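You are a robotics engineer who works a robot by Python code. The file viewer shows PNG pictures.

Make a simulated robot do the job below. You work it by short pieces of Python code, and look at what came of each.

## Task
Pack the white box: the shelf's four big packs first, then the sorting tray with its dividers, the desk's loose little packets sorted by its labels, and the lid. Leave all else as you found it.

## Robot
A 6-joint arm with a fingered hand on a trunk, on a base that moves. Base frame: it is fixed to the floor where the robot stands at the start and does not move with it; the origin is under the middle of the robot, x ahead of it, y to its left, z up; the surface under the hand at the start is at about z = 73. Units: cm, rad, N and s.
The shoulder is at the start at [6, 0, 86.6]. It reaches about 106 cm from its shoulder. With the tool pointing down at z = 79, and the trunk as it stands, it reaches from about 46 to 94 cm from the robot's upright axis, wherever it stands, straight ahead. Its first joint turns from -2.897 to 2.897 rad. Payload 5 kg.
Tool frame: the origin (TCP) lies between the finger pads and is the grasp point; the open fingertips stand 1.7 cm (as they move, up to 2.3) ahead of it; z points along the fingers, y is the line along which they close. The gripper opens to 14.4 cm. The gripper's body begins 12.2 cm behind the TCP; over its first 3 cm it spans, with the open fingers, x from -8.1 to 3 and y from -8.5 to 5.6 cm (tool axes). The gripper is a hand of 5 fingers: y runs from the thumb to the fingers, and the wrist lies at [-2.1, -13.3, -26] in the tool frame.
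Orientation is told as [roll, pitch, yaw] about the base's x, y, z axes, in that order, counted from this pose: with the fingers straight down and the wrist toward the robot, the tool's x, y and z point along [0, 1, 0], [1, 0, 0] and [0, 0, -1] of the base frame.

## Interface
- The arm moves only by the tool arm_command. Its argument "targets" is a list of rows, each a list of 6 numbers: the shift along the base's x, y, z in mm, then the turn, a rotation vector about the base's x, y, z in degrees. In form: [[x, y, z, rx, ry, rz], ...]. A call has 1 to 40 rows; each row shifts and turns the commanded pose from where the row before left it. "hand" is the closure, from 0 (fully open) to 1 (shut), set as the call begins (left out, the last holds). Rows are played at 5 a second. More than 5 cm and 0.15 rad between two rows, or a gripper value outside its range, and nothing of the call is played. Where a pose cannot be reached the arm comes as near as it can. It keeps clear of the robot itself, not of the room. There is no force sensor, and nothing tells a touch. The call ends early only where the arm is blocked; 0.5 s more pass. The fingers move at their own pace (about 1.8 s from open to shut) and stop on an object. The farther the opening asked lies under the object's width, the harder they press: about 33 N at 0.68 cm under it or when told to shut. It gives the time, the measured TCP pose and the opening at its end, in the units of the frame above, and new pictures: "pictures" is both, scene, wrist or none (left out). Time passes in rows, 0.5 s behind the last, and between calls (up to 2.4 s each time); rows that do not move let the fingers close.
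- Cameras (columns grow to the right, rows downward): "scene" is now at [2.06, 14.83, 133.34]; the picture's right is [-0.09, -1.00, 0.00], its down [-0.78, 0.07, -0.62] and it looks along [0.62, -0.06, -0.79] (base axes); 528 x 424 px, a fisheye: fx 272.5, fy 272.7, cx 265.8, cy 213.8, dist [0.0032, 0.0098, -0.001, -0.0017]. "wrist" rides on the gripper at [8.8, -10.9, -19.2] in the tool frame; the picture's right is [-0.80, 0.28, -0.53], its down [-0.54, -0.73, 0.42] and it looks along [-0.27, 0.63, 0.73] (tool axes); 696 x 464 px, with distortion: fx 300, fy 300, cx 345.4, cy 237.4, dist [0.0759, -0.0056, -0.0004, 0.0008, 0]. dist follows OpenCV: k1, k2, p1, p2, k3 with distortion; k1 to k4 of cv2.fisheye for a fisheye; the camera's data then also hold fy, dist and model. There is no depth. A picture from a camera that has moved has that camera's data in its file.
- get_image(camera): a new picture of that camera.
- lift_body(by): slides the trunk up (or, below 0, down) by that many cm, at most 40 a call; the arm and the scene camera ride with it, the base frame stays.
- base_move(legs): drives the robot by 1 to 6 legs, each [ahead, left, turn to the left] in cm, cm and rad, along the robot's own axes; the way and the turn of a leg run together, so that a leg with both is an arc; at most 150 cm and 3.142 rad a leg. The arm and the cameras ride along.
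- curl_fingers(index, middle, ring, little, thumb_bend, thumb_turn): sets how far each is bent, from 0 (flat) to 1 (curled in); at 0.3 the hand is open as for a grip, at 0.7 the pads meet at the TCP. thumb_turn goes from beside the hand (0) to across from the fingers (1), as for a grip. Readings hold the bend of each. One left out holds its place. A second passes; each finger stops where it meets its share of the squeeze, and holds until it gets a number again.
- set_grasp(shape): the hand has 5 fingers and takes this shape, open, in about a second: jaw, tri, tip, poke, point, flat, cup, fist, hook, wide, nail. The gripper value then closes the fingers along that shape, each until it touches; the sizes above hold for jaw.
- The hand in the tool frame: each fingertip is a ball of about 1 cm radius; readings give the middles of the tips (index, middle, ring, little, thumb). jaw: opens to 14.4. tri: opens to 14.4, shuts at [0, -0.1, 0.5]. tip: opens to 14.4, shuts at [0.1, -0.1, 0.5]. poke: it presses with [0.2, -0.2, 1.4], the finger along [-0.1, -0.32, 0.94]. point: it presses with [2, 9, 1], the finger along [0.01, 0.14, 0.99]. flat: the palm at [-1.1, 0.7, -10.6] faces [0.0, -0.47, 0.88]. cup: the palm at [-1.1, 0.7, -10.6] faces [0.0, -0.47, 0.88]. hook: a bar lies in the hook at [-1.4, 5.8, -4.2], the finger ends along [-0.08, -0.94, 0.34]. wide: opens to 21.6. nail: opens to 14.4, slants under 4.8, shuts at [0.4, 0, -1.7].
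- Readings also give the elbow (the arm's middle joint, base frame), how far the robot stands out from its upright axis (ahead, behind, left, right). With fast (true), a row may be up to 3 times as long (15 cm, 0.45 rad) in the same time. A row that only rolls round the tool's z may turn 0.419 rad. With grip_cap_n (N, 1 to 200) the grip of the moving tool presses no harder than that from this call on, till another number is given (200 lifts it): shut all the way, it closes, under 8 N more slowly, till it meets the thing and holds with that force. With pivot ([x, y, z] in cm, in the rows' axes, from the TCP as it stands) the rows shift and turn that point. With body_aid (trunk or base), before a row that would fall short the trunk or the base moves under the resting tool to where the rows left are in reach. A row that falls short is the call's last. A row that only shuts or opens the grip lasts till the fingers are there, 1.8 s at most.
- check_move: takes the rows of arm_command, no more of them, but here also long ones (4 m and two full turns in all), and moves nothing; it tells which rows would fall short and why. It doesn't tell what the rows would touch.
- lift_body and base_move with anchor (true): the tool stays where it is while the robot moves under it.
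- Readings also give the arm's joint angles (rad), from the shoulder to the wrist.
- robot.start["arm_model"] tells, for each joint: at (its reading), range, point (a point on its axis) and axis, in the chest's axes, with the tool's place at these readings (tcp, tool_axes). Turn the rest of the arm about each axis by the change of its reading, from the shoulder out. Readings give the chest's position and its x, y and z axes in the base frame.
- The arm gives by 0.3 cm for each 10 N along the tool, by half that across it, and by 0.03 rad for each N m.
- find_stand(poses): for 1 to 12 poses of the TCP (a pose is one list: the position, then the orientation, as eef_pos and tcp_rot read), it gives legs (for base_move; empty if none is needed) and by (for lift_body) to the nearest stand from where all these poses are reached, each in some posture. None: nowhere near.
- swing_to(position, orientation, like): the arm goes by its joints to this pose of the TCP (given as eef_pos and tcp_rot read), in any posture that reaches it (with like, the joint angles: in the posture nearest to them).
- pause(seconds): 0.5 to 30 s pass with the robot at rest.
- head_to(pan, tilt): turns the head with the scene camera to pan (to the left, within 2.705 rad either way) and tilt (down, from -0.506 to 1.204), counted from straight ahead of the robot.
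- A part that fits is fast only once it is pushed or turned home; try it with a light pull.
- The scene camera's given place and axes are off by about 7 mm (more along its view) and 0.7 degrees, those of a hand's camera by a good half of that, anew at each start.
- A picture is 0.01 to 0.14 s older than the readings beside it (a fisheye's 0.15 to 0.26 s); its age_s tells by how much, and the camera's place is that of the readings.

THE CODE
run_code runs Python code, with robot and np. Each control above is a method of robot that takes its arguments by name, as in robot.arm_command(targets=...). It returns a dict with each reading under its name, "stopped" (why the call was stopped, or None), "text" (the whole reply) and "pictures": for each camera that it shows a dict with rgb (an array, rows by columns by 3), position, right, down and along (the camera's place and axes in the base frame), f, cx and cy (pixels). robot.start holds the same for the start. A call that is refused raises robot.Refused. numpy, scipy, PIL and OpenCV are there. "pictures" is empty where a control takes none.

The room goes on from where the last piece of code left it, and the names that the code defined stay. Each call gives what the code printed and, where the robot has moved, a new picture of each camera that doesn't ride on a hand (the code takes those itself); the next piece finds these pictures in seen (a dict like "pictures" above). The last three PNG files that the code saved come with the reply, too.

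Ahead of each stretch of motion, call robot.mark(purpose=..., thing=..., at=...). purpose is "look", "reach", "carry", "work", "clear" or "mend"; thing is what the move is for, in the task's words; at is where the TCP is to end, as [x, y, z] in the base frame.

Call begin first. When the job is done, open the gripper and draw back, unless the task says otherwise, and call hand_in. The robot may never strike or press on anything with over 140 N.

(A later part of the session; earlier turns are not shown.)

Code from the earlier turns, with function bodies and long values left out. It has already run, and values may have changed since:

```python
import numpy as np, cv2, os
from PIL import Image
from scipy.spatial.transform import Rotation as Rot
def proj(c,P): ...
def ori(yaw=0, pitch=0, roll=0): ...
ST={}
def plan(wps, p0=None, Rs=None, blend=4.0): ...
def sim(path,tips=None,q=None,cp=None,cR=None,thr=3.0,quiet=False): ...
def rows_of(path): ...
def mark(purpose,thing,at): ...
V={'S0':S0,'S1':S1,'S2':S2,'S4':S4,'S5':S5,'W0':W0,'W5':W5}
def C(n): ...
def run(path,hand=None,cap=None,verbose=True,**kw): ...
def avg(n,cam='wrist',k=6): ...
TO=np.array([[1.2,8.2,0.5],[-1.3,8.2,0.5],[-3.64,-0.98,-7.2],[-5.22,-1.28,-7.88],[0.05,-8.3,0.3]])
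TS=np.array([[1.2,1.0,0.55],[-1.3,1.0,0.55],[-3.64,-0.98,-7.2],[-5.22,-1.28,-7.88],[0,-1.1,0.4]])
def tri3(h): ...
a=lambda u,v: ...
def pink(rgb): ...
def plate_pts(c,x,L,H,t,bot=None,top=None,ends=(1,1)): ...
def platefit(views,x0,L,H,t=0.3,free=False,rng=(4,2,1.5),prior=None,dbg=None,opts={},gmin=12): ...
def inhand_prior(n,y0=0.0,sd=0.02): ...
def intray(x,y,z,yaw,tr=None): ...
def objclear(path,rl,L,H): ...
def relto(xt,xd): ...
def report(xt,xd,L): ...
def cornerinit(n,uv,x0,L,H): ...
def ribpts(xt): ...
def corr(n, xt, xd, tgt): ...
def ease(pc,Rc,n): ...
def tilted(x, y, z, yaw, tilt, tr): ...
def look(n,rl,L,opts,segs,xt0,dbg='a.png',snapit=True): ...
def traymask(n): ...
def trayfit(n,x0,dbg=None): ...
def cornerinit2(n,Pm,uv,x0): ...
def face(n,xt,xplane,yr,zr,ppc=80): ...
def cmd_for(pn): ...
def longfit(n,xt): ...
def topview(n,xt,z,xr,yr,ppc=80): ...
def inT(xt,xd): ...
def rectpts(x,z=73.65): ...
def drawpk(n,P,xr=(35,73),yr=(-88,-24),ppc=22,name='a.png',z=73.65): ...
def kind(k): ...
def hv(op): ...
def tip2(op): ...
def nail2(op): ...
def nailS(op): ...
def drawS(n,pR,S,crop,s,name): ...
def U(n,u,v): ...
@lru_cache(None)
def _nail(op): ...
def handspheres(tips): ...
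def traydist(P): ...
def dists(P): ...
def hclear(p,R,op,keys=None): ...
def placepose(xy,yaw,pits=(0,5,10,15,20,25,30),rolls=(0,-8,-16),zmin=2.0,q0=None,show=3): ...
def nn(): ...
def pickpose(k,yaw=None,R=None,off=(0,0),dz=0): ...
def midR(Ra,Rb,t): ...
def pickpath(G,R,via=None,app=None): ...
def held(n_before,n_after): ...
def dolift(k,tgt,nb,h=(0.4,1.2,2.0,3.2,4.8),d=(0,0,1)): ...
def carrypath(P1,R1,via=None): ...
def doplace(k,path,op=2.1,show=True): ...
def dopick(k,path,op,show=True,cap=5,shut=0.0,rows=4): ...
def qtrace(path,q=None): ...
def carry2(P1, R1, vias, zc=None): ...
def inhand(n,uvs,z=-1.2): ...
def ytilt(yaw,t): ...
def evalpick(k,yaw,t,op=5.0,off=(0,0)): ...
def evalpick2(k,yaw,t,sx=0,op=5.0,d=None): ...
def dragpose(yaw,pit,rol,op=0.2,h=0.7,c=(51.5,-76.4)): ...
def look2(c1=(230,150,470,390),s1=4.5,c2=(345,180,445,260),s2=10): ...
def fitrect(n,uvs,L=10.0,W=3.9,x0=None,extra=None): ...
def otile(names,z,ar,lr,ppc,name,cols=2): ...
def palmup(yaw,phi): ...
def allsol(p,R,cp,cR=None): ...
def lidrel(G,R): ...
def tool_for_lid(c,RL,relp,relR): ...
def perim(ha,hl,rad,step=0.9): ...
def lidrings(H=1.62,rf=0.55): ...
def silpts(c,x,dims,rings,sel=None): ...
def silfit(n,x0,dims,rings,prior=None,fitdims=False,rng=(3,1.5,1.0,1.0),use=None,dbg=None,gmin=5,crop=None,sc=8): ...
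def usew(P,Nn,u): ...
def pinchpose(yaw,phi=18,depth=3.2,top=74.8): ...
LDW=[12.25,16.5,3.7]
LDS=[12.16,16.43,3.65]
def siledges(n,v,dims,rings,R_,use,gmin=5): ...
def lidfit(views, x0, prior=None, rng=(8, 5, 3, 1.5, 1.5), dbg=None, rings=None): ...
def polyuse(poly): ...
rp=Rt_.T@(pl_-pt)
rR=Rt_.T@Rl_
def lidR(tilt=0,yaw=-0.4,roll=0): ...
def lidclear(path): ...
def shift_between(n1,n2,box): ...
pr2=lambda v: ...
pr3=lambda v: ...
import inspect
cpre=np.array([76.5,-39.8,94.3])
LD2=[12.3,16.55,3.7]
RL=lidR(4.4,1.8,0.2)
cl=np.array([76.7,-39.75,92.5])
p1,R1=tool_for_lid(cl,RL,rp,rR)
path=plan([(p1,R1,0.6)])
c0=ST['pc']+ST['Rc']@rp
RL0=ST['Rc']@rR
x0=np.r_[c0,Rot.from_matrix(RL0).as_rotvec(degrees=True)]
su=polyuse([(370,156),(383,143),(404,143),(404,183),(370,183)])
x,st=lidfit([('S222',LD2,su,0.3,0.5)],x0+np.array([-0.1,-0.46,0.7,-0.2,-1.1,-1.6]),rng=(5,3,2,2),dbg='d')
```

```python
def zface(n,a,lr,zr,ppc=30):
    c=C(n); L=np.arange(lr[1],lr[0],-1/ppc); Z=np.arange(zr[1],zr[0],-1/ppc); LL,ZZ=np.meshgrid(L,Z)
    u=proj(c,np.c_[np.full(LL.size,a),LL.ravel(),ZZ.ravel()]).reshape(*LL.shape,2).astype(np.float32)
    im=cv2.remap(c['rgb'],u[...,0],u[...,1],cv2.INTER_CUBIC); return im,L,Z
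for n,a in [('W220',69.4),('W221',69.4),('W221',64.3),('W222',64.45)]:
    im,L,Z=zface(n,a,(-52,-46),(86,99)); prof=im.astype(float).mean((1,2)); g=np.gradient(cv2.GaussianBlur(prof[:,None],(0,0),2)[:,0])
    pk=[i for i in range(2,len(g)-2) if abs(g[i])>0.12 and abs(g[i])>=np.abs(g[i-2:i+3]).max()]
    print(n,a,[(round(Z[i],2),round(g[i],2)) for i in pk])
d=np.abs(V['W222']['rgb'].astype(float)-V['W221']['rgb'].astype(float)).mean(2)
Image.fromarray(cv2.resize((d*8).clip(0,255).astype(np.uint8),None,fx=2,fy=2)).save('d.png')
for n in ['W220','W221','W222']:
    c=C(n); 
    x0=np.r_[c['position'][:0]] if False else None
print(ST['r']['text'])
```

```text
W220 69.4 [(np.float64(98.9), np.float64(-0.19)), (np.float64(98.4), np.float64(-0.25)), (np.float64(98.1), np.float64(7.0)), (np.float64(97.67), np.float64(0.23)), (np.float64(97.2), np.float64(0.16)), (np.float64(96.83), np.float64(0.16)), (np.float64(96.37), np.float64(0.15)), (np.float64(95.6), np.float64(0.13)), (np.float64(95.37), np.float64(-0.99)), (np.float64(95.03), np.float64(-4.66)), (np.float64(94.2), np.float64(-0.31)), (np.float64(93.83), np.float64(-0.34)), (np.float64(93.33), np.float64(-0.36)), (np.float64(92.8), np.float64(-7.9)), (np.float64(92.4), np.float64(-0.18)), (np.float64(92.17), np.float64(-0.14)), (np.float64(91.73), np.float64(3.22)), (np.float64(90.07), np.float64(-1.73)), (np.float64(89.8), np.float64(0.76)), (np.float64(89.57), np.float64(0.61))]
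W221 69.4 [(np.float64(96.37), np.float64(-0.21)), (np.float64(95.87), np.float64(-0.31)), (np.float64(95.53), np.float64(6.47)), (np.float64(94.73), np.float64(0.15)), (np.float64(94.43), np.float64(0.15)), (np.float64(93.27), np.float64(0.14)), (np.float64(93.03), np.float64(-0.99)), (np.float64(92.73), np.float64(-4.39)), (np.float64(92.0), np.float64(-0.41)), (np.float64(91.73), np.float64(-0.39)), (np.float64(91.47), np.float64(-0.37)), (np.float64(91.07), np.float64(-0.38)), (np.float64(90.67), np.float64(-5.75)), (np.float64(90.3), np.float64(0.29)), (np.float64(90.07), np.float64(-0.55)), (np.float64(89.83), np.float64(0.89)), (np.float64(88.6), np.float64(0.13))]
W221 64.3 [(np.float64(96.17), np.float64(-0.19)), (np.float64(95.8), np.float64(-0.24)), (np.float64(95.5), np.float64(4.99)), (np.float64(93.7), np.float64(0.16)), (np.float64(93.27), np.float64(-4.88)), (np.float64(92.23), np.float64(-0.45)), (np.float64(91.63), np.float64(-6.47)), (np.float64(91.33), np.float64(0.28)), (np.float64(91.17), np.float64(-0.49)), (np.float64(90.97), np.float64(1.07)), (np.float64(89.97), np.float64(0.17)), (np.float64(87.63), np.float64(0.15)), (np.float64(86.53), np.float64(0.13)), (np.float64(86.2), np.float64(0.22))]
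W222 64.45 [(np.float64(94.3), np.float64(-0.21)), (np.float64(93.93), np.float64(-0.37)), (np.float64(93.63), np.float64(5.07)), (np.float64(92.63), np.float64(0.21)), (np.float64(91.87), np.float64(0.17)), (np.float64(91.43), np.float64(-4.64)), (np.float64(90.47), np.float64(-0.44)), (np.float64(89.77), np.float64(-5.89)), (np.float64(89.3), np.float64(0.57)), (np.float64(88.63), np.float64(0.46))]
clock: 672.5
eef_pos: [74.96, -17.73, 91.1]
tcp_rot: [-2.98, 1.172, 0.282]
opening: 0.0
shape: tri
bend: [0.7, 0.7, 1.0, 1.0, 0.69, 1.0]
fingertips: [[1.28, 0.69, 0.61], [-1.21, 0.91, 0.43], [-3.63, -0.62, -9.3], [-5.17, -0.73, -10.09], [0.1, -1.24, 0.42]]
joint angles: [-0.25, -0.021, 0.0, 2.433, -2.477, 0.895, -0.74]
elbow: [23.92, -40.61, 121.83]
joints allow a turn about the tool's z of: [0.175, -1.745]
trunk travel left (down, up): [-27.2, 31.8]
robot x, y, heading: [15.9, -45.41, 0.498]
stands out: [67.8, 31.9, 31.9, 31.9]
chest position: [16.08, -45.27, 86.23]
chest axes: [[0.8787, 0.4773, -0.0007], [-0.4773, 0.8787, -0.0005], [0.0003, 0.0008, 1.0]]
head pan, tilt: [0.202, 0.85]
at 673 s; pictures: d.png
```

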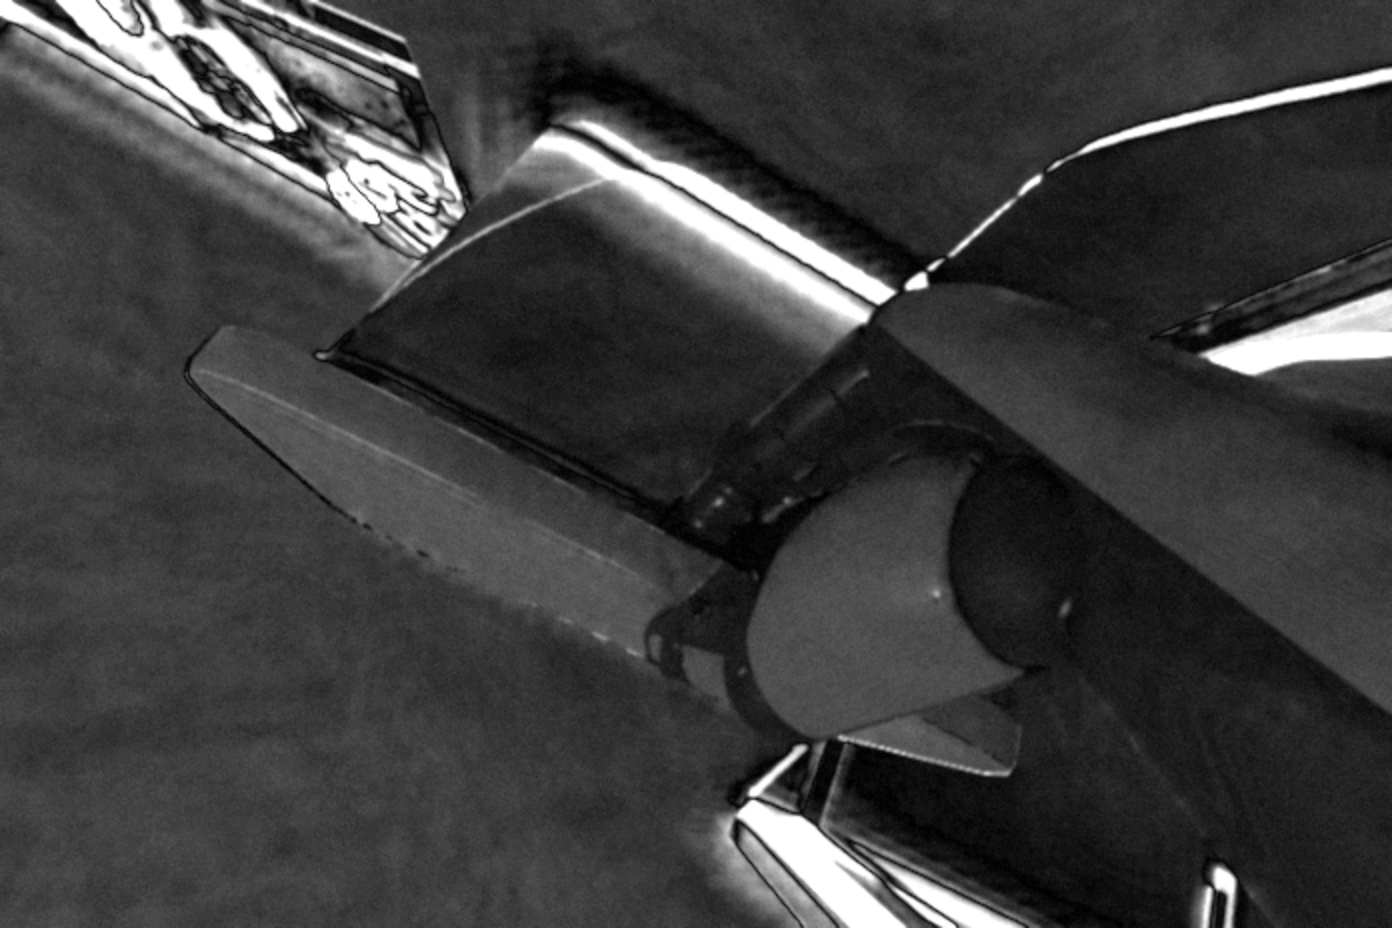

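```python
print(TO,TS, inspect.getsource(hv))
Rc=ST['Rc']; print('yaw',np.degrees(np.arctan2(Rc[1,2],Rc[0,2])),'phi',np.degrees(np.arcsin(Rc[2,2])))
h=hv(4.6); tp=tri3(h); Ft=tp[:2].mean(0)+np.array([0,0,0.4]); print(h,tp.round(2))
def atF(F,R): return np.array(F,float)-R@Ft
for yw,ph in [(-12,8),(-18,10),(-20,15),(-15,0),(-24,18)]:
    Rb=palmup(yw,ph)
    pa=ST['pc']+np.array([-0.8,0,-0.5])
    path=plan([(pa,None,0.3),(atF((62.4,-39.5,88.0),Rb),Rb,2.5),(atF((62.4,-40.2,90.7),Rb),Rb,2.5),(atF((68.1,-40.2,90.8),Rb),Rb,1.0)])
    print(yw,ph); sim(path,tips=tp,thr=1.5)
```

```text
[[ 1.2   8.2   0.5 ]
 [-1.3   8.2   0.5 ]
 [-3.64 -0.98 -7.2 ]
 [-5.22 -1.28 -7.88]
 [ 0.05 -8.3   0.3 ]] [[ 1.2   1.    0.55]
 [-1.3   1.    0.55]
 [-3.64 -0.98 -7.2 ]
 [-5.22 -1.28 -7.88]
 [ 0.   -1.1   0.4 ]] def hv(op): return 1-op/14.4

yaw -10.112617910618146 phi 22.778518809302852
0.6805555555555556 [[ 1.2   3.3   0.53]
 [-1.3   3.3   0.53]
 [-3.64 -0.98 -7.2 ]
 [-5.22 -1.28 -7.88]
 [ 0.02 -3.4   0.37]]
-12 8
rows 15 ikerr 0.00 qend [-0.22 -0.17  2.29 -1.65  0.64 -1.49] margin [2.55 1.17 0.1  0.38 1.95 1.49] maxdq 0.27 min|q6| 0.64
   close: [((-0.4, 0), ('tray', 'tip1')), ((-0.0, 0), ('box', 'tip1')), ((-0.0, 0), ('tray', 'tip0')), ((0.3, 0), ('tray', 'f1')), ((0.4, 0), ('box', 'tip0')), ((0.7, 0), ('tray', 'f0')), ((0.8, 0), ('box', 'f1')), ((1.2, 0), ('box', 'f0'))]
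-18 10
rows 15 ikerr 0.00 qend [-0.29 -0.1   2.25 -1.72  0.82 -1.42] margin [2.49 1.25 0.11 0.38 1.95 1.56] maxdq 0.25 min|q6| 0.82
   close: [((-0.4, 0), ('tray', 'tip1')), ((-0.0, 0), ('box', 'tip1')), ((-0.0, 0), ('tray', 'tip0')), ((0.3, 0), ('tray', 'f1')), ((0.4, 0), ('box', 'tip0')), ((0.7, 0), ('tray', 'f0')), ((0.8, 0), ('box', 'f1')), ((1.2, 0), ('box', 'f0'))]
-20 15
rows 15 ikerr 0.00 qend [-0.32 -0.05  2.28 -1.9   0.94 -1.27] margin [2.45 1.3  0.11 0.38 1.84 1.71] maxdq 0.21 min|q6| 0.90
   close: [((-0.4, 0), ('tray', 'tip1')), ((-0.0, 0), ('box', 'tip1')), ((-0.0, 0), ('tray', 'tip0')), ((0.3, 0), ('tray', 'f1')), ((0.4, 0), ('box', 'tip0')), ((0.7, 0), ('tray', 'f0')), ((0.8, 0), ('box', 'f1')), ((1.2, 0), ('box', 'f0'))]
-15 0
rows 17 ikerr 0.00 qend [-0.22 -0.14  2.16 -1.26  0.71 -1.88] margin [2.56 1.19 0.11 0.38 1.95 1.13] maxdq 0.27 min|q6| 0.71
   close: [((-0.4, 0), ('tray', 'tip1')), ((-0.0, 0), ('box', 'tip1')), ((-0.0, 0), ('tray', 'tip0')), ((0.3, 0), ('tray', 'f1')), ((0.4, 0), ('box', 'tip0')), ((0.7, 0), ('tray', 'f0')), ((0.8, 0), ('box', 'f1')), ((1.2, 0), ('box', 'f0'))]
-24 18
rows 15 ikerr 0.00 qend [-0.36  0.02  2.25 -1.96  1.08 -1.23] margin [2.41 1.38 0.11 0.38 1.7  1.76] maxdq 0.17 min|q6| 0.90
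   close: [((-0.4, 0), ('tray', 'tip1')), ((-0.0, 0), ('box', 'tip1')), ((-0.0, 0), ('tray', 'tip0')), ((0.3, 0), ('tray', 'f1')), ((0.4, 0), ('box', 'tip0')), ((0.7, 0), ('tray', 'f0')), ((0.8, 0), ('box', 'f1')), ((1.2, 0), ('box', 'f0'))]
at 673 s; pictures: none, as the robot has not moved
```

```python
Rb=palmup(-18,10)
pa=ST['pc']+np.array([-1.2,0,-0.6])
pb=atF((62.4,-39.5,87.9),Rb); pc_=atF((62.4,-40.2,90.6),Rb)
path=plan([(pa,None,0.45),(pb,Rb,2.5),(pc_,Rb,2.5)])
sim(path,tips=tp,thr=1.5)
for p,R in path: print((p+R@Ft).round(2),(p+R@tp[4]).round(2))
print(robot.check_move(targets=rows_of(path))['text'][:300])
mark('clear','the lid',pc_)
run(path,hand=h)
avg('S223','scene',6); avg('W223','wrist',4)
su=polyuse([(365,156),(378,140),(408,140),(408,183),(365,183)])
x,st=lidfit([('S223',LD2,su,0.3,0.5)],x,rng=(5,3,2,2),dbg='d'); print(x,st)
Image.fromarray(cv2.resize(((V['W223']['rgb']/255.)**0.7*255).astype(np.uint8),None,fx=2,fy=2,interpolation=cv2.INTER_CUBIC)).save('w.png')
```

```text
rows 9 ikerr 0.00 qend [-0.37 -0.24  2.39 -1.7   0.91 -1.44] margin [2.48 1.23 0.1  0.38 1.94 1.56] maxdq 0.25 min|q6| 0.88
   close: [((-0.3, 0), ('tray', 'tip1')), ((0.0, 0), ('box', 'tip1')), ((0.0, 0), ('tray', 'tip0')), ((0.4, 0), ('box', 'tip0')), ((0.4, 0), ('tray', 'f1')), ((0.7, 0), ('tray', 'f0')), ((0.9, 0), ('box', 'f1')), ((1.2, 0), ('box', 'f0'))]
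[ 68.91 -38.26  88.56] [ 65.76 -38.21  94.5 ]
[ 68.61 -38.26  88.41] [ 65.46 -38.21  94.35]
[ 68.21 -38.26  88.21] [ 65.06 -38.21  94.15]
[ 67.44 -38.38  88.05] [ 64.41 -38.28  94.06]
[ 65.96 -38.7   87.96] [ 63.31 -38.48  94.13]
[ 64.13 -39.12  87.92] [ 61.98 -38.76  94.28]
[ 62.82 -39.59  88.59] [ 61.04 -39.14  95.06]
[ 62.4  -40.02  89.89] [ 60.74 -39.55  96.39]
[ 62.4 -40.2  90.6] [ 60.74 -39.73  97.1 ]
every row is in reach
fingertips at the last pose, as now bent (base frame): [[70.4, -22.3, 93.0], [70.4, -19.8, 92.8], [60.6, -17.1, 92.6], [59.8, -15.5, 92.7], [69.9, -21.1, 94.9]]
t 674.9 stopped None | cmd [ 60.96 -39.79  93.69] meas-cmd [ 0.03 -0.1  -0.15] fk-cmd [-0.05 -0.01  0.03] rot err deg [ 0.01  0.28 -0.03]
  open 4.66 tri bend [0.57, 0.57, 0.95, 0.96, 0.57, 1.0] tips [[1.35, 3.33, 0.48], [-1.16, 3.37, 0.43], [-3.48, -1.03, -7.88], [-5.05, -1.09, -8.79], [-0.01, -3.49, 0.4]]
  q [-0.374, -0.239, 0.0, 2.388, -1.695, 0.908, -1.447] chest [  2.61 -47.97  86.23] head 0.498
[ 76.13 -40.12  92.82   0.06  -4.72   1.07] [('S223', 96, 96, 0.1)]
at 675 s; pictures: scene, dS.png, w.png
```

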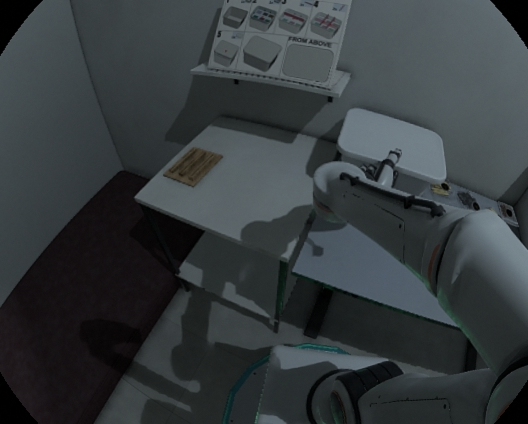

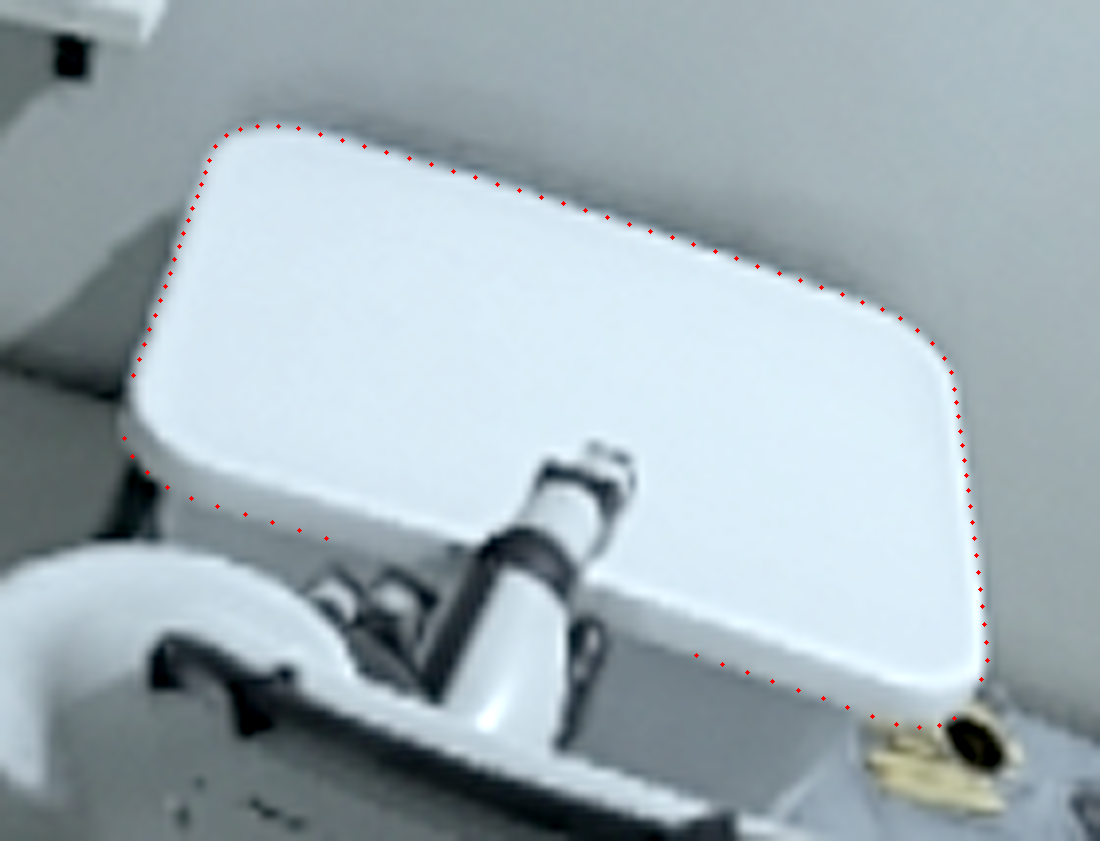

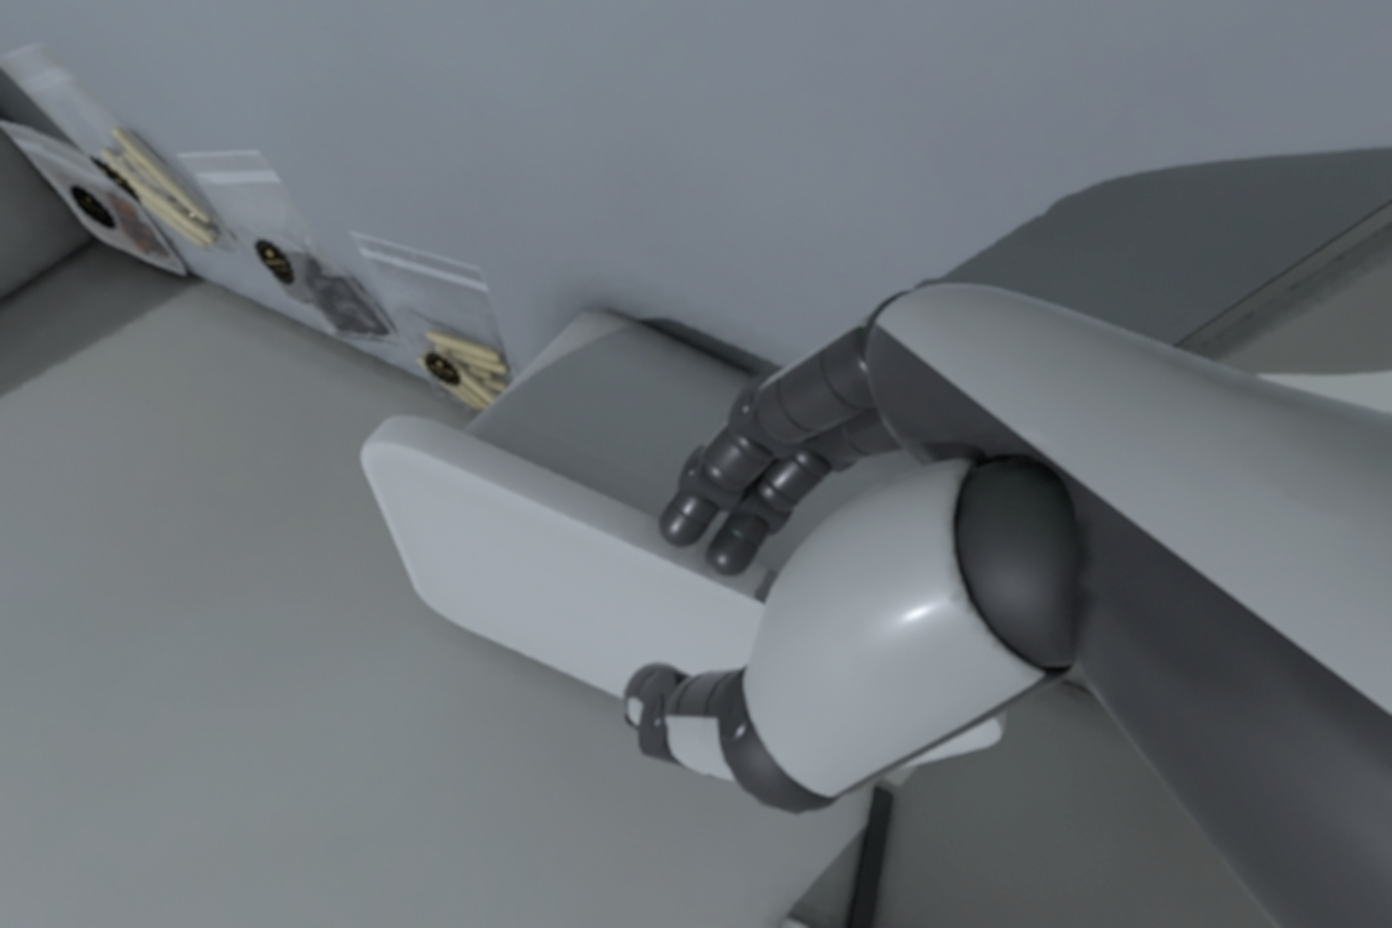

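```python
tipsD=ST['p']+ST['tips']@ST['R'].T; print(tipsD.round(2))
im,L,Z=zface('W223',64.0,(-52,-46),(86,99)); prof=im.astype(float).mean((1,2)); g=np.gradient(cv2.GaussianBlur(prof[:,None],(0,0),2)[:,0])
print([(round(Z[i],2),round(g[i],2)) for i in range(2,len(g)-2) if abs(g[i])>0.6 and abs(g[i])>=np.abs(g[i-2:i+3]).max()])
da=67.5-tipsD[1,0]
pe=ST['pc']+np.array([da,-0.5,0.3])
path=plan([(pe,None,0.7)])
sim(path,thr=1.5)
mark('work','the lid',pe+np.array([0.6,0,0]))
run(path)
avg('S224','scene',6); avg('W224','wrist',4)
su=polyuse([(368,150),(381,134),(410,134),(410,180),(368,180)])
x,st=lidfit([('S224',LD2,su,0.3,0.5)],x+np.array([4.5,0,0,0,0,-0.6]),rng=(6,4,2,2),dbg='d'); print(x,st)
Image.fromarray(cv2.resize(((V['W224']['rgb']/255.)**0.7*255).astype(np.uint8),None,fx=2,fy=2,interpolation=cv2.INTER_CUBIC)).save('w.png')
```

```text
[[ 61.56 -41.49  90.34]
 [ 62.29 -39.09  90.29]
 [ 54.52 -34.12  93.22]
 [ 54.14 -32.34  93.12]
 [ 60.81 -39.81  97.05]]
[(np.float64(97.13), np.float64(3.64)), (np.float64(91.27), np.float64(-3.89)), (np.float64(89.63), np.float64(-3.59))]
rows 10 ikerr 0.00 qend [-0.28 -0.12  2.27 -1.72  0.82 -1.42] margin [2.49 1.23 0.18 1.14 1.95 1.55] maxdq 0.02 min|q6| 0.82
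   close: [((0.9, 9), ('tray', 'tip1')), ((1.0, 9), ('box', 'tip1'))]
t 677.1 stopped None | cmd [ 66.17 -40.29  93.99] meas-cmd [ 0.11 -0.1  -0.17] fk-cmd [-0.02 -0.13  0.03] rot err deg [ 0.01  0.28 -0.15]
  open 4.59 tri bend [0.57, 0.57, 0.95, 0.96, 0.57, 1.0] tips [[1.35, 3.33, 0.48], [-1.28, 3.36, 0.56], [-3.48, -1.03, -7.88], [-5.05, -1.09, -8.79], [-0.03, -3.41, 0.43]]
  q [-0.281, -0.12, 0.0, 2.269, -1.712, 0.819, -1.431] chest [  2.63 -47.97  86.23] head 0.498
[ 80.99 -40.19  92.8   -0.11  -2.21   1.07] [('S224', 86, 87, 0.09)]
at 678 s; pictures: scene, dS.png, w.png
```

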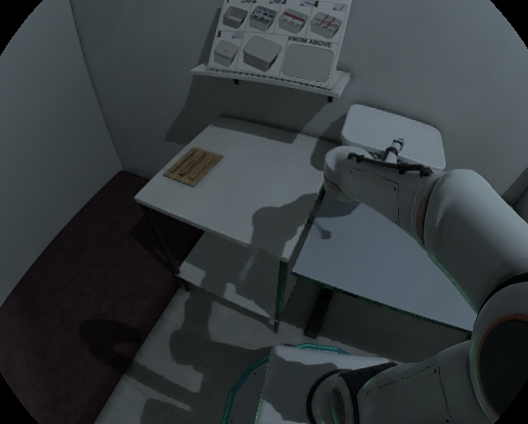

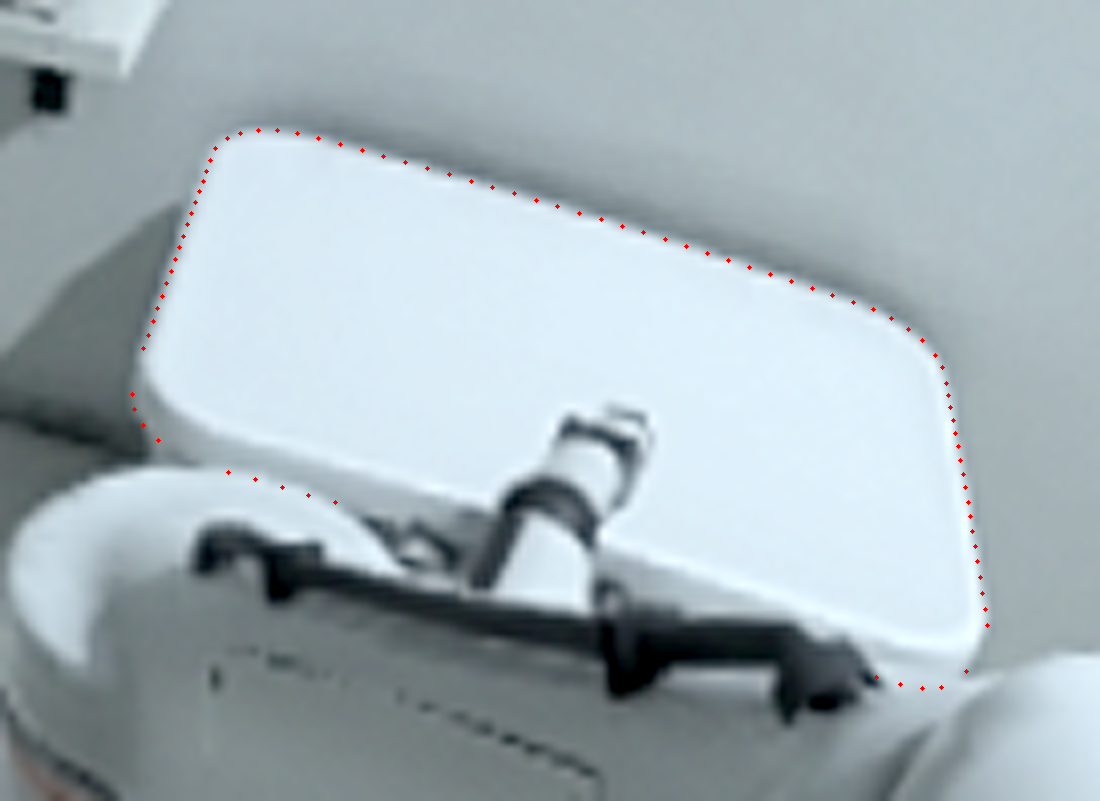

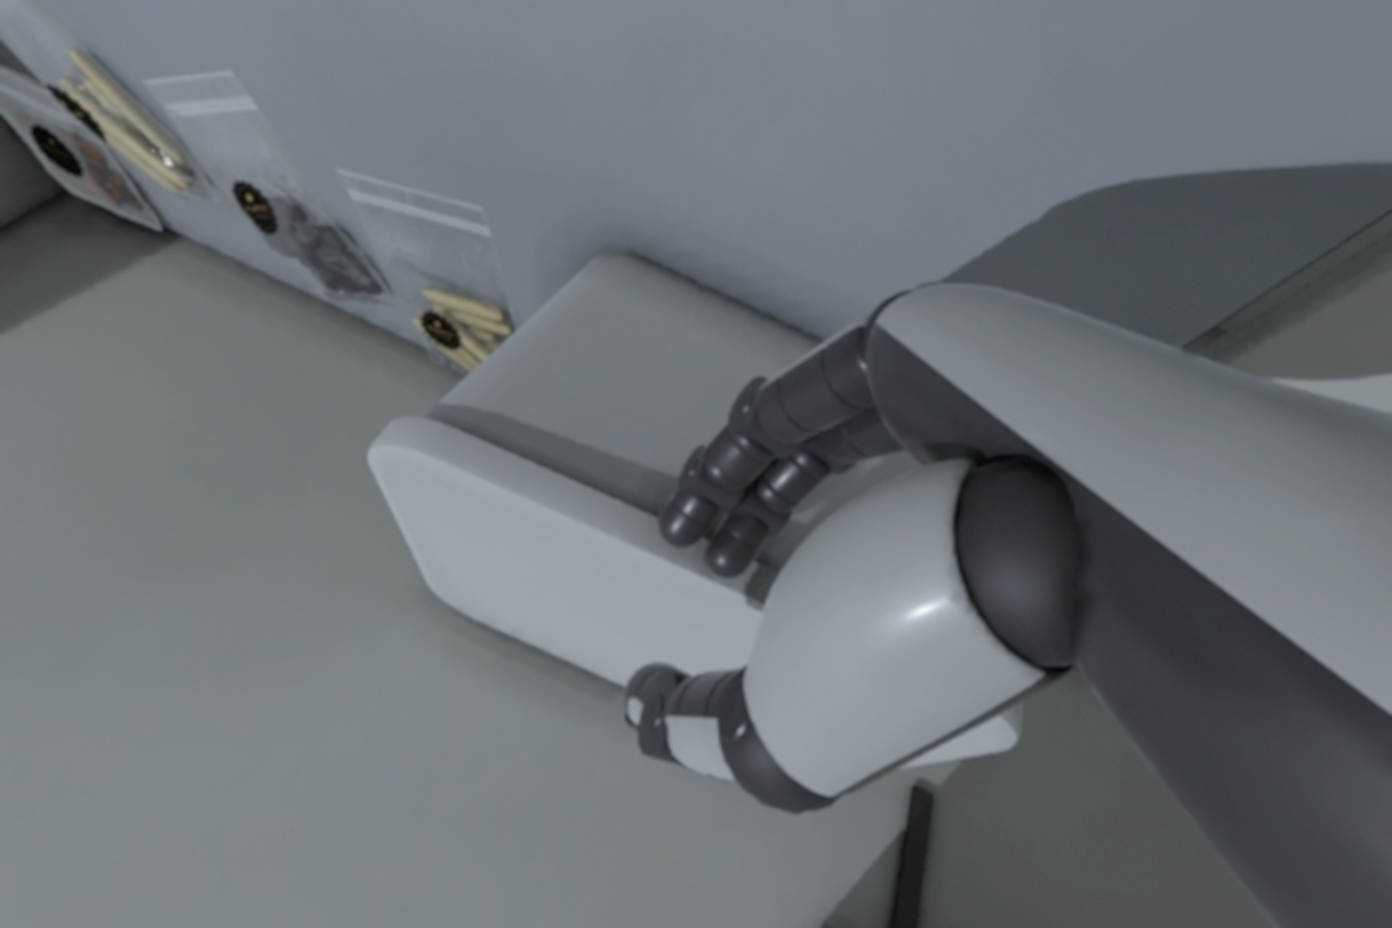

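```python
m2=np.ones((464,696),np.uint8)
cv2.fillPoly(m2,[np.array([(322,250),(340,215),(375,180),(440,135),(696,135),(696,464),(520,464),(450,400),(410,410),(305,385),(305,325),(365,325),(365,300),(322,290)],np.int32)],0)
cv2.fillPoly(m2,[np.array([(462,380),(502,350),(520,350),(520,390),(462,390)],np.int32)],1)
usew2=lambda P,Nn,u: m2[np.clip(u[:,1],0,463).astype(int),np.clip(u[:,0],0,695).astype(int)]>0
xa=np.array([76.3,-40.1,92.3,0,-4.7,0.5])
for n,x0 in [('W223',xa),('W224',xa+np.array([4.5,0,0.2,0,1.5,0]))]:
    xw,st=lidfit([(n,LDW,usew2,0.3,1.0)],x0,rng=(8,5,3,2,1.5),dbg='e'+n); print(n,xw,st)
su=polyuse([(345,157),(362,152),(372,150),(381,134),(410,134),(410,155),(436,160),(450,185),(345,185)])
xs,st=lidfit([('S224',LD2,su,0.3,0.5)],x,rng=(4,2,2),dbg='d'); print(xs,st)
```

```text
W223 [ 75.89 -40.11  92.54  -0.61  -4.97   0.58] [('W223', 52, 57, 0.13)]
W224 [ 80.94 -40.36  92.57  -0.08  -2.91   1.15] [('W224', 52, 55, 0.11)]
[ 81.18 -40.17  92.78  -0.27  -1.98   1.05] [('S224', 82, 83, 0.08)]
at 678 s; pictures: eW223W.png, eW224W.png, dS.png
```

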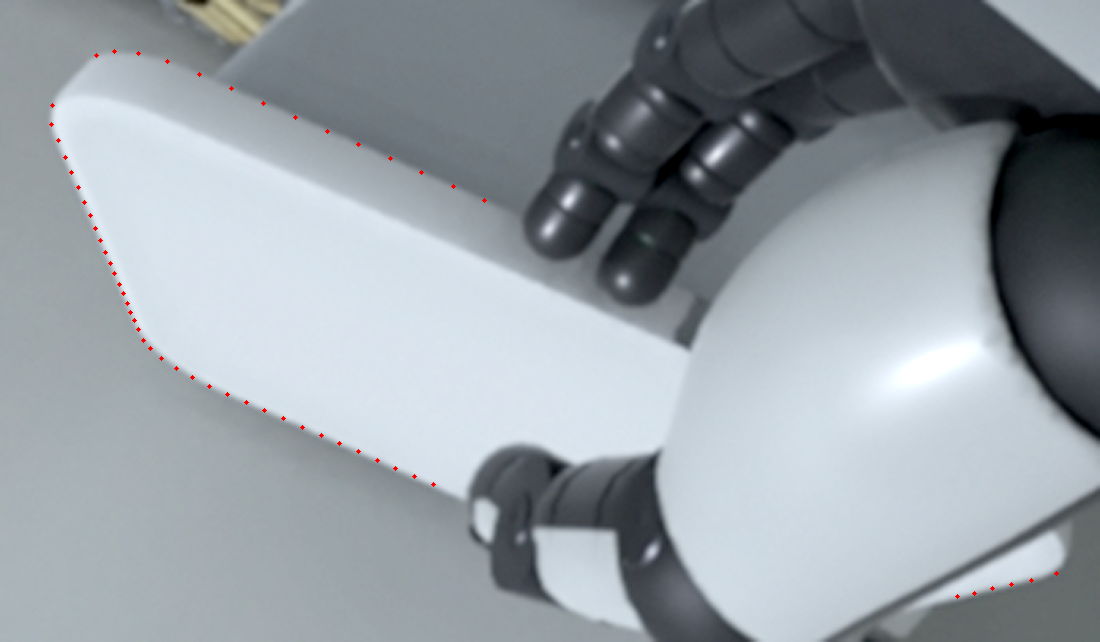

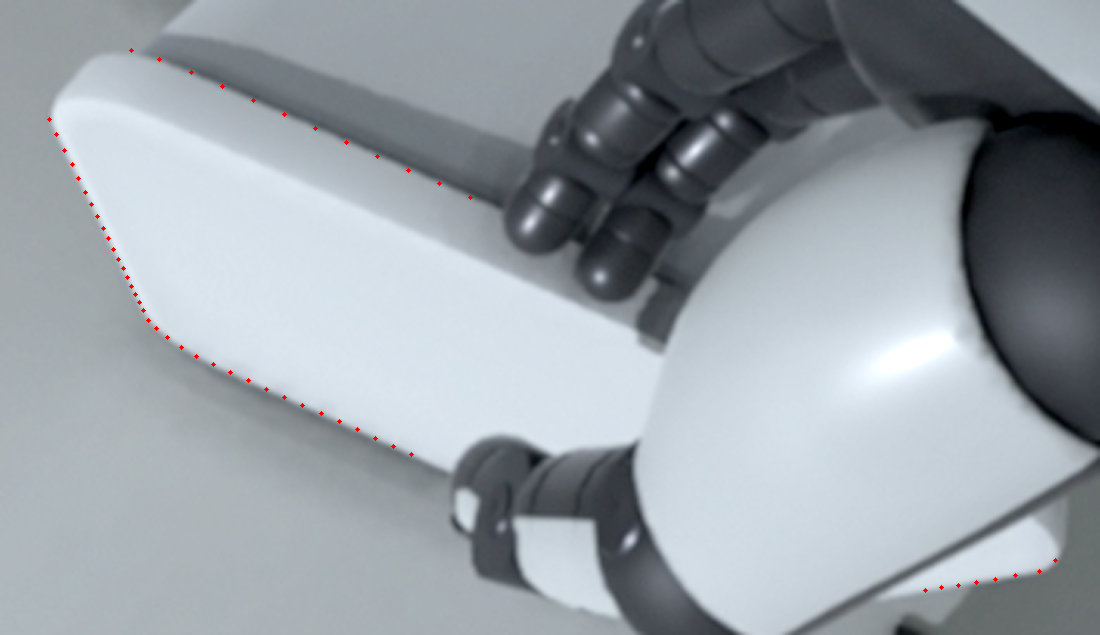

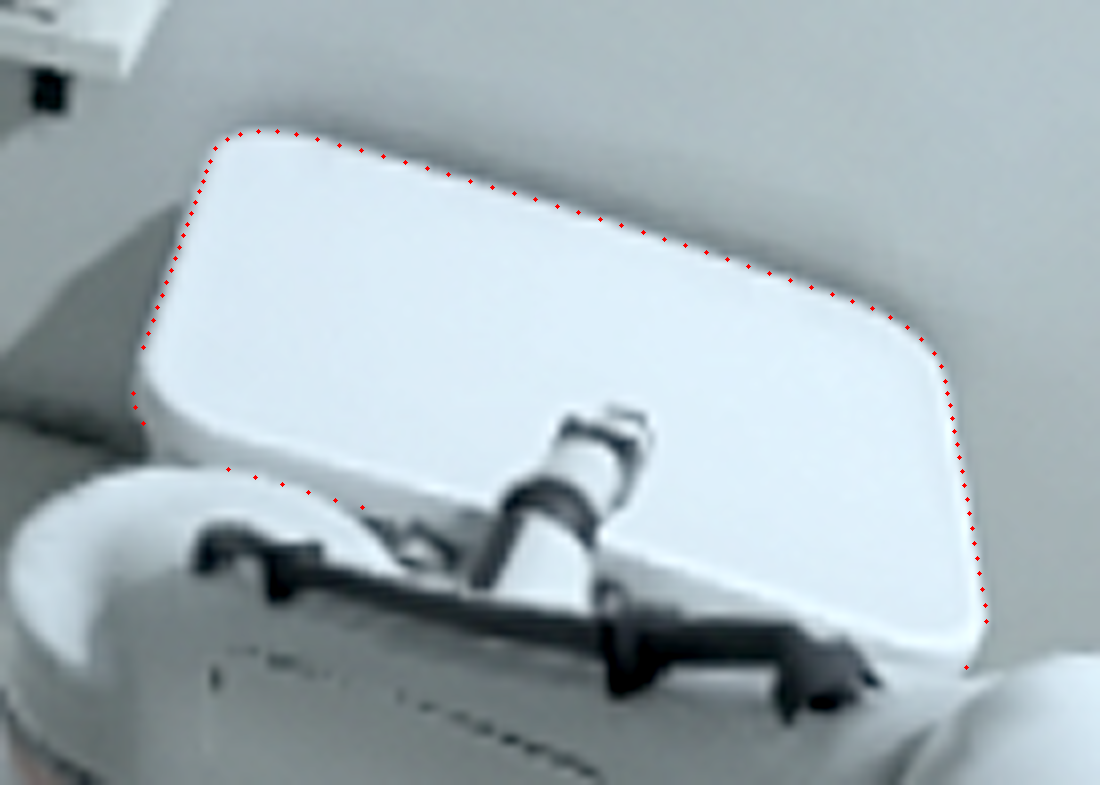

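```python
def boxfront(n,lr=(-51,-47)):
    c=C(n); A=np.arange(66,75,0.03); L=np.arange(lr[0],lr[1],0.1); AA,LL=np.meshgrid(A,L)
    u=proj(c,np.c_[AA.ravel(),LL.ravel(),np.full(AA.size,73.4)]).reshape(*AA.shape,2).astype(np.float32)
    prof=cv2.remap(c['rgb'],u[...,0],u[...,1],cv2.INTER_CUBIC).astype(float)
    br=(prof[...,2]-prof[...,0]).mean(0); g=np.gradient(cv2.GaussianBlur(br[:,None],(0,0),4)[:,0])
    pm=prof.mean((0,2)); g2=np.gradient(cv2.GaussianBlur(pm[:,None],(0,0),3)[:,0])
    return round(A[g.argmin()],2),round(A[g2.argmin()],2),round(A[pm.argmin()],2)
for n in ['W220','W222','W223','W224']: print(n,boxfront(n))
pe=ST['pc']+np.array([0.5,0,0])
run(plan([(pe,None,0.25)]))
avg('S225','scene',6); avg('W225','wrist',4)
xw,st=lidfit([('W225',LDW,usew2,0.3,1.0)],[81.3,-40.36,92.3,-0.08,-1.5,0.8],rng=(8,5,3,2,1.5),dbg='e'); print(xw,st,boxfront('W225'))
xs,st=lidfit([('S225',LD2,su,0.3,0.5)],[81.3,-40.2,92.5,-0.08,-1,0.8],rng=(6,4,2,2),dbg='d'); print(xs,st)
Image.fromarray(cv2.resize(((V['W225']['rgb']/255.)**0.7*255).astype(np.uint8),None,fx=2,fy=2,interpolation=cv2.INTER_CUBIC)).save('w.png')
```

```text
W220 (np.float64(71.1), np.float64(71.04), np.float64(71.25))
W222 (np.float64(71.07), np.float64(71.01), np.float64(71.28))
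W223 (np.float64(69.69), np.float64(70.74), np.float64(71.1))
W224 (np.float64(71.19), np.float64(71.1), np.float64(71.34))
t 678.6 stopped None | cmd [ 66.67 -40.29  93.99] meas-cmd [ 0.01 -0.18 -0.05] fk-cmd [-0.07 -0.12  0.03] rot err deg [-0.    0.29 -0.04]
  open 4.59 tri bend [0.57, 0.58, 0.95, 0.96, 0.57, 1.0] tips [[1.35, 3.33, 0.48], [-1.14, 3.17, 0.63], [-3.48, -1.03, -7.88], [-5.05, -1.09, -8.79], [-0.03, -3.41, 0.43]]
  q [-0.274, -0.11, 0.0, 2.258, -1.71, 0.81, -1.435] chest [  2.62 -47.96  86.23] head 0.498
[ 81.09 -40.29  91.89  -0.64   0.17  -0.27] [('W225', 53, 55, 0.14)] (np.float64(71.07), np.float64(70.98), np.float64(71.22))
[ 81.55 -40.26  92.2   -0.13   1.3    0.02] [('S225', 81, 82, 0.08)]
at 679 s; pictures: scene, eW.png, dS.png, w.png
```

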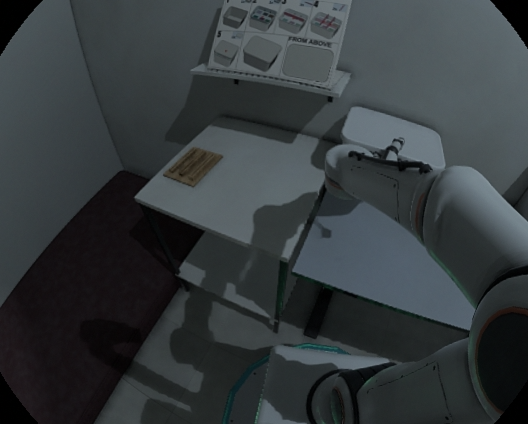

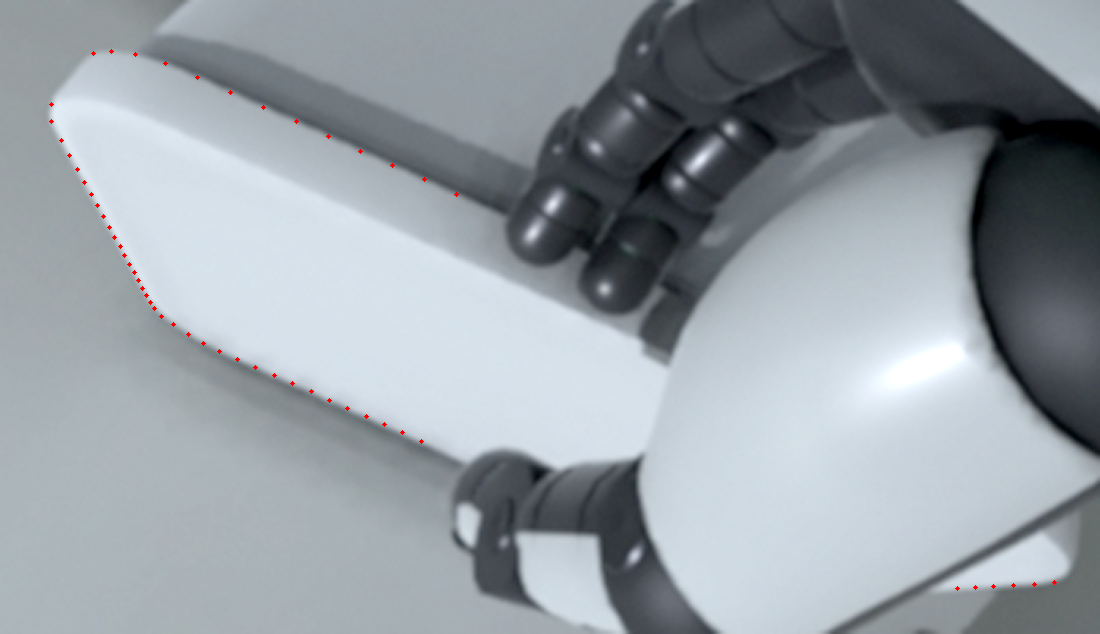

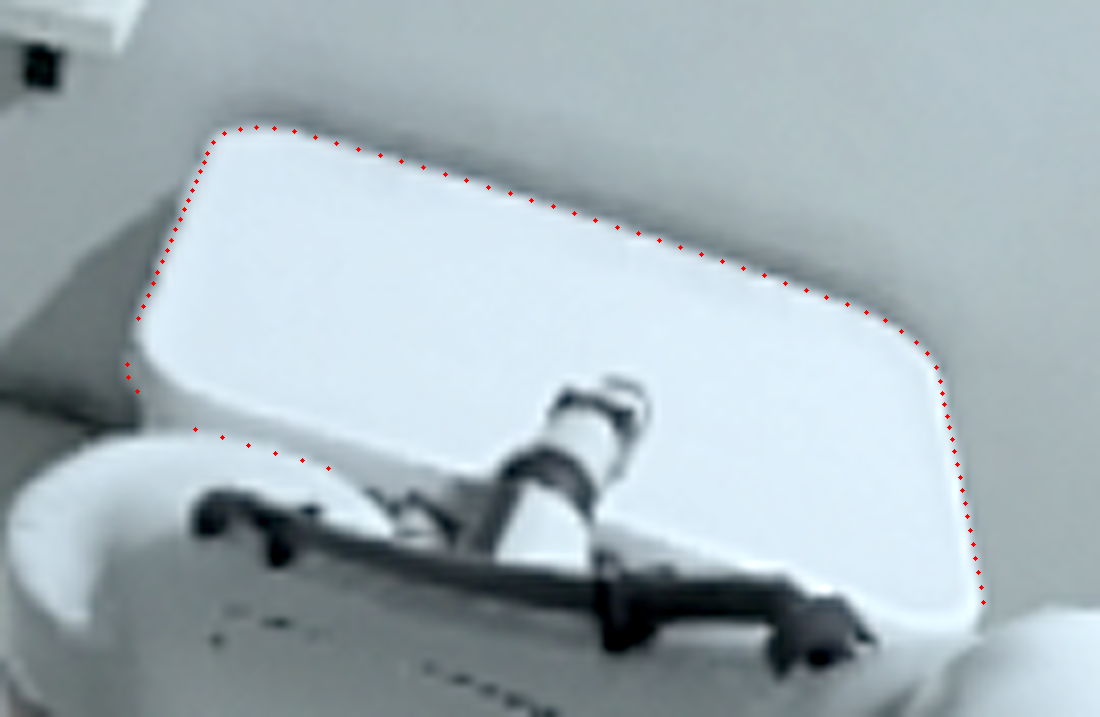

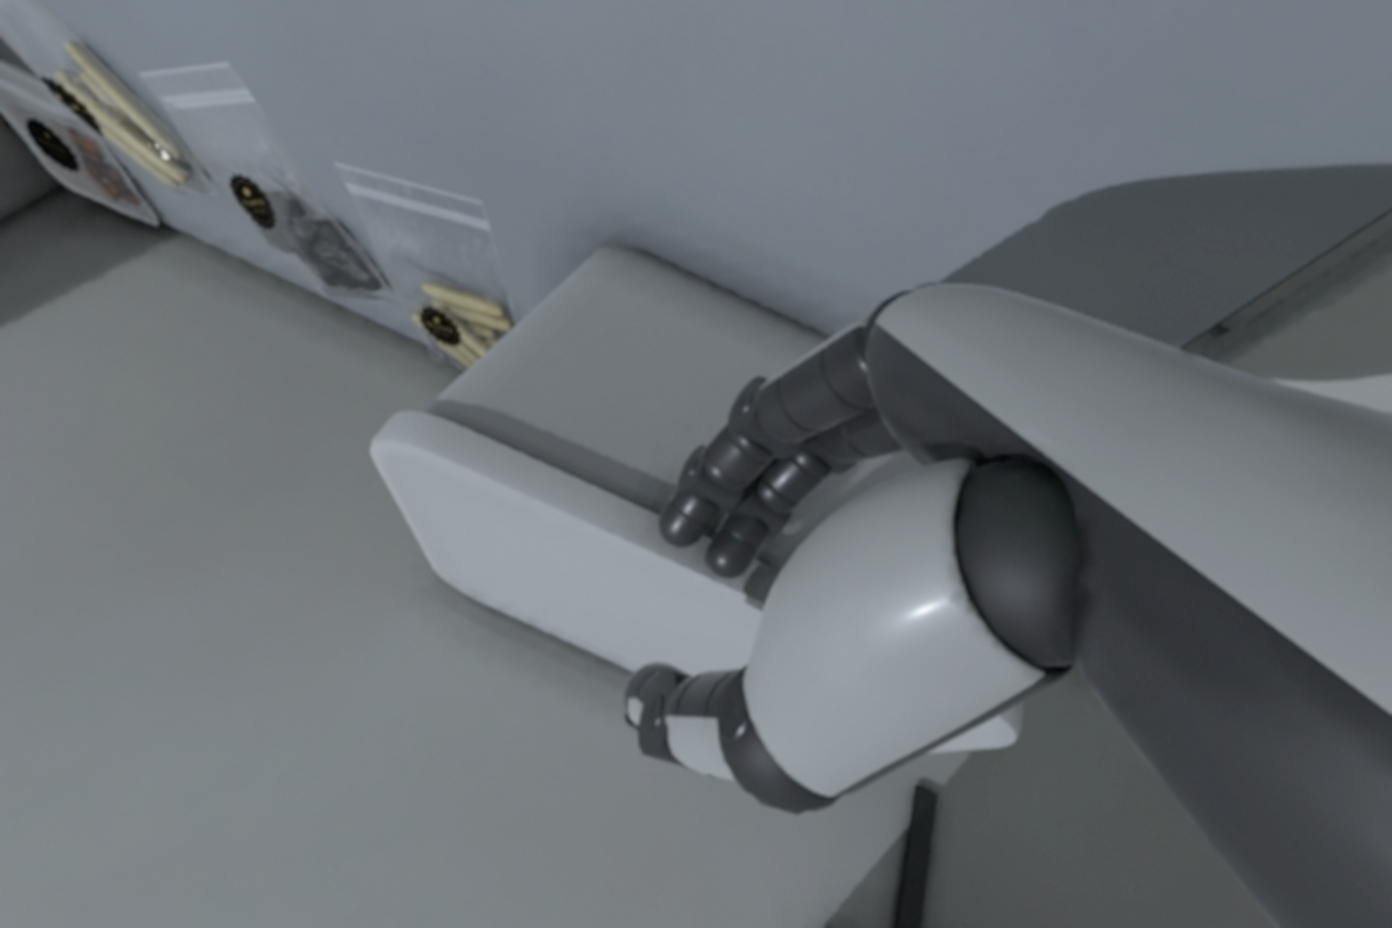

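```python
for yw,pt in [(0,0),(5,0),(5,10),(10,15),(0,20)]:
    Rt=ori(yw,pt,0); pt_=np.array([81.2,-40.3,96])-Rt@np.array([-1.5,1.5,-1.7])
    print(yw,pt,pt_); print(allsol(pt_,Rt,ST['cp']))
```

```text
0 0 [ 79.7 -38.8  94.3]
[[0.11, 0.39, 1.21, -2.93, -1.06, -2.73], [0.11, 0.39, 1.21, -0.36, 1.06, -0.16]]
5 0 [ 79.57 -38.94  94.3 ]
[[0.13, 0.39, 1.21, -2.85, -1.05, -2.87], [0.13, 0.39, 1.21, -0.27, 1.05, -0.3]]
5 10 [ 79.89 -38.94  94.04]
[[0.13, 0.27, 1.45, -2.97, -0.71, -2.96], [0.13, 0.26, 1.45, -0.2, 0.71, -0.18]]
10 15 [ 79.96 -39.08  93.91]
[[0.15, 0.22, 1.55, -2.88, -0.55, 3.07], [0.15, 0.22, 1.55, -0.01, 0.55, -0.35]]
0 20 [ 80.37 -38.8   93.89]
[[0.1, 0.18, 1.65, 2.95, -0.39, -2.7], [0.1, 0.18, 1.65, -0.39, 0.39, 0.24]]
at 679 s; pictures: none, as the robot has not moved
```

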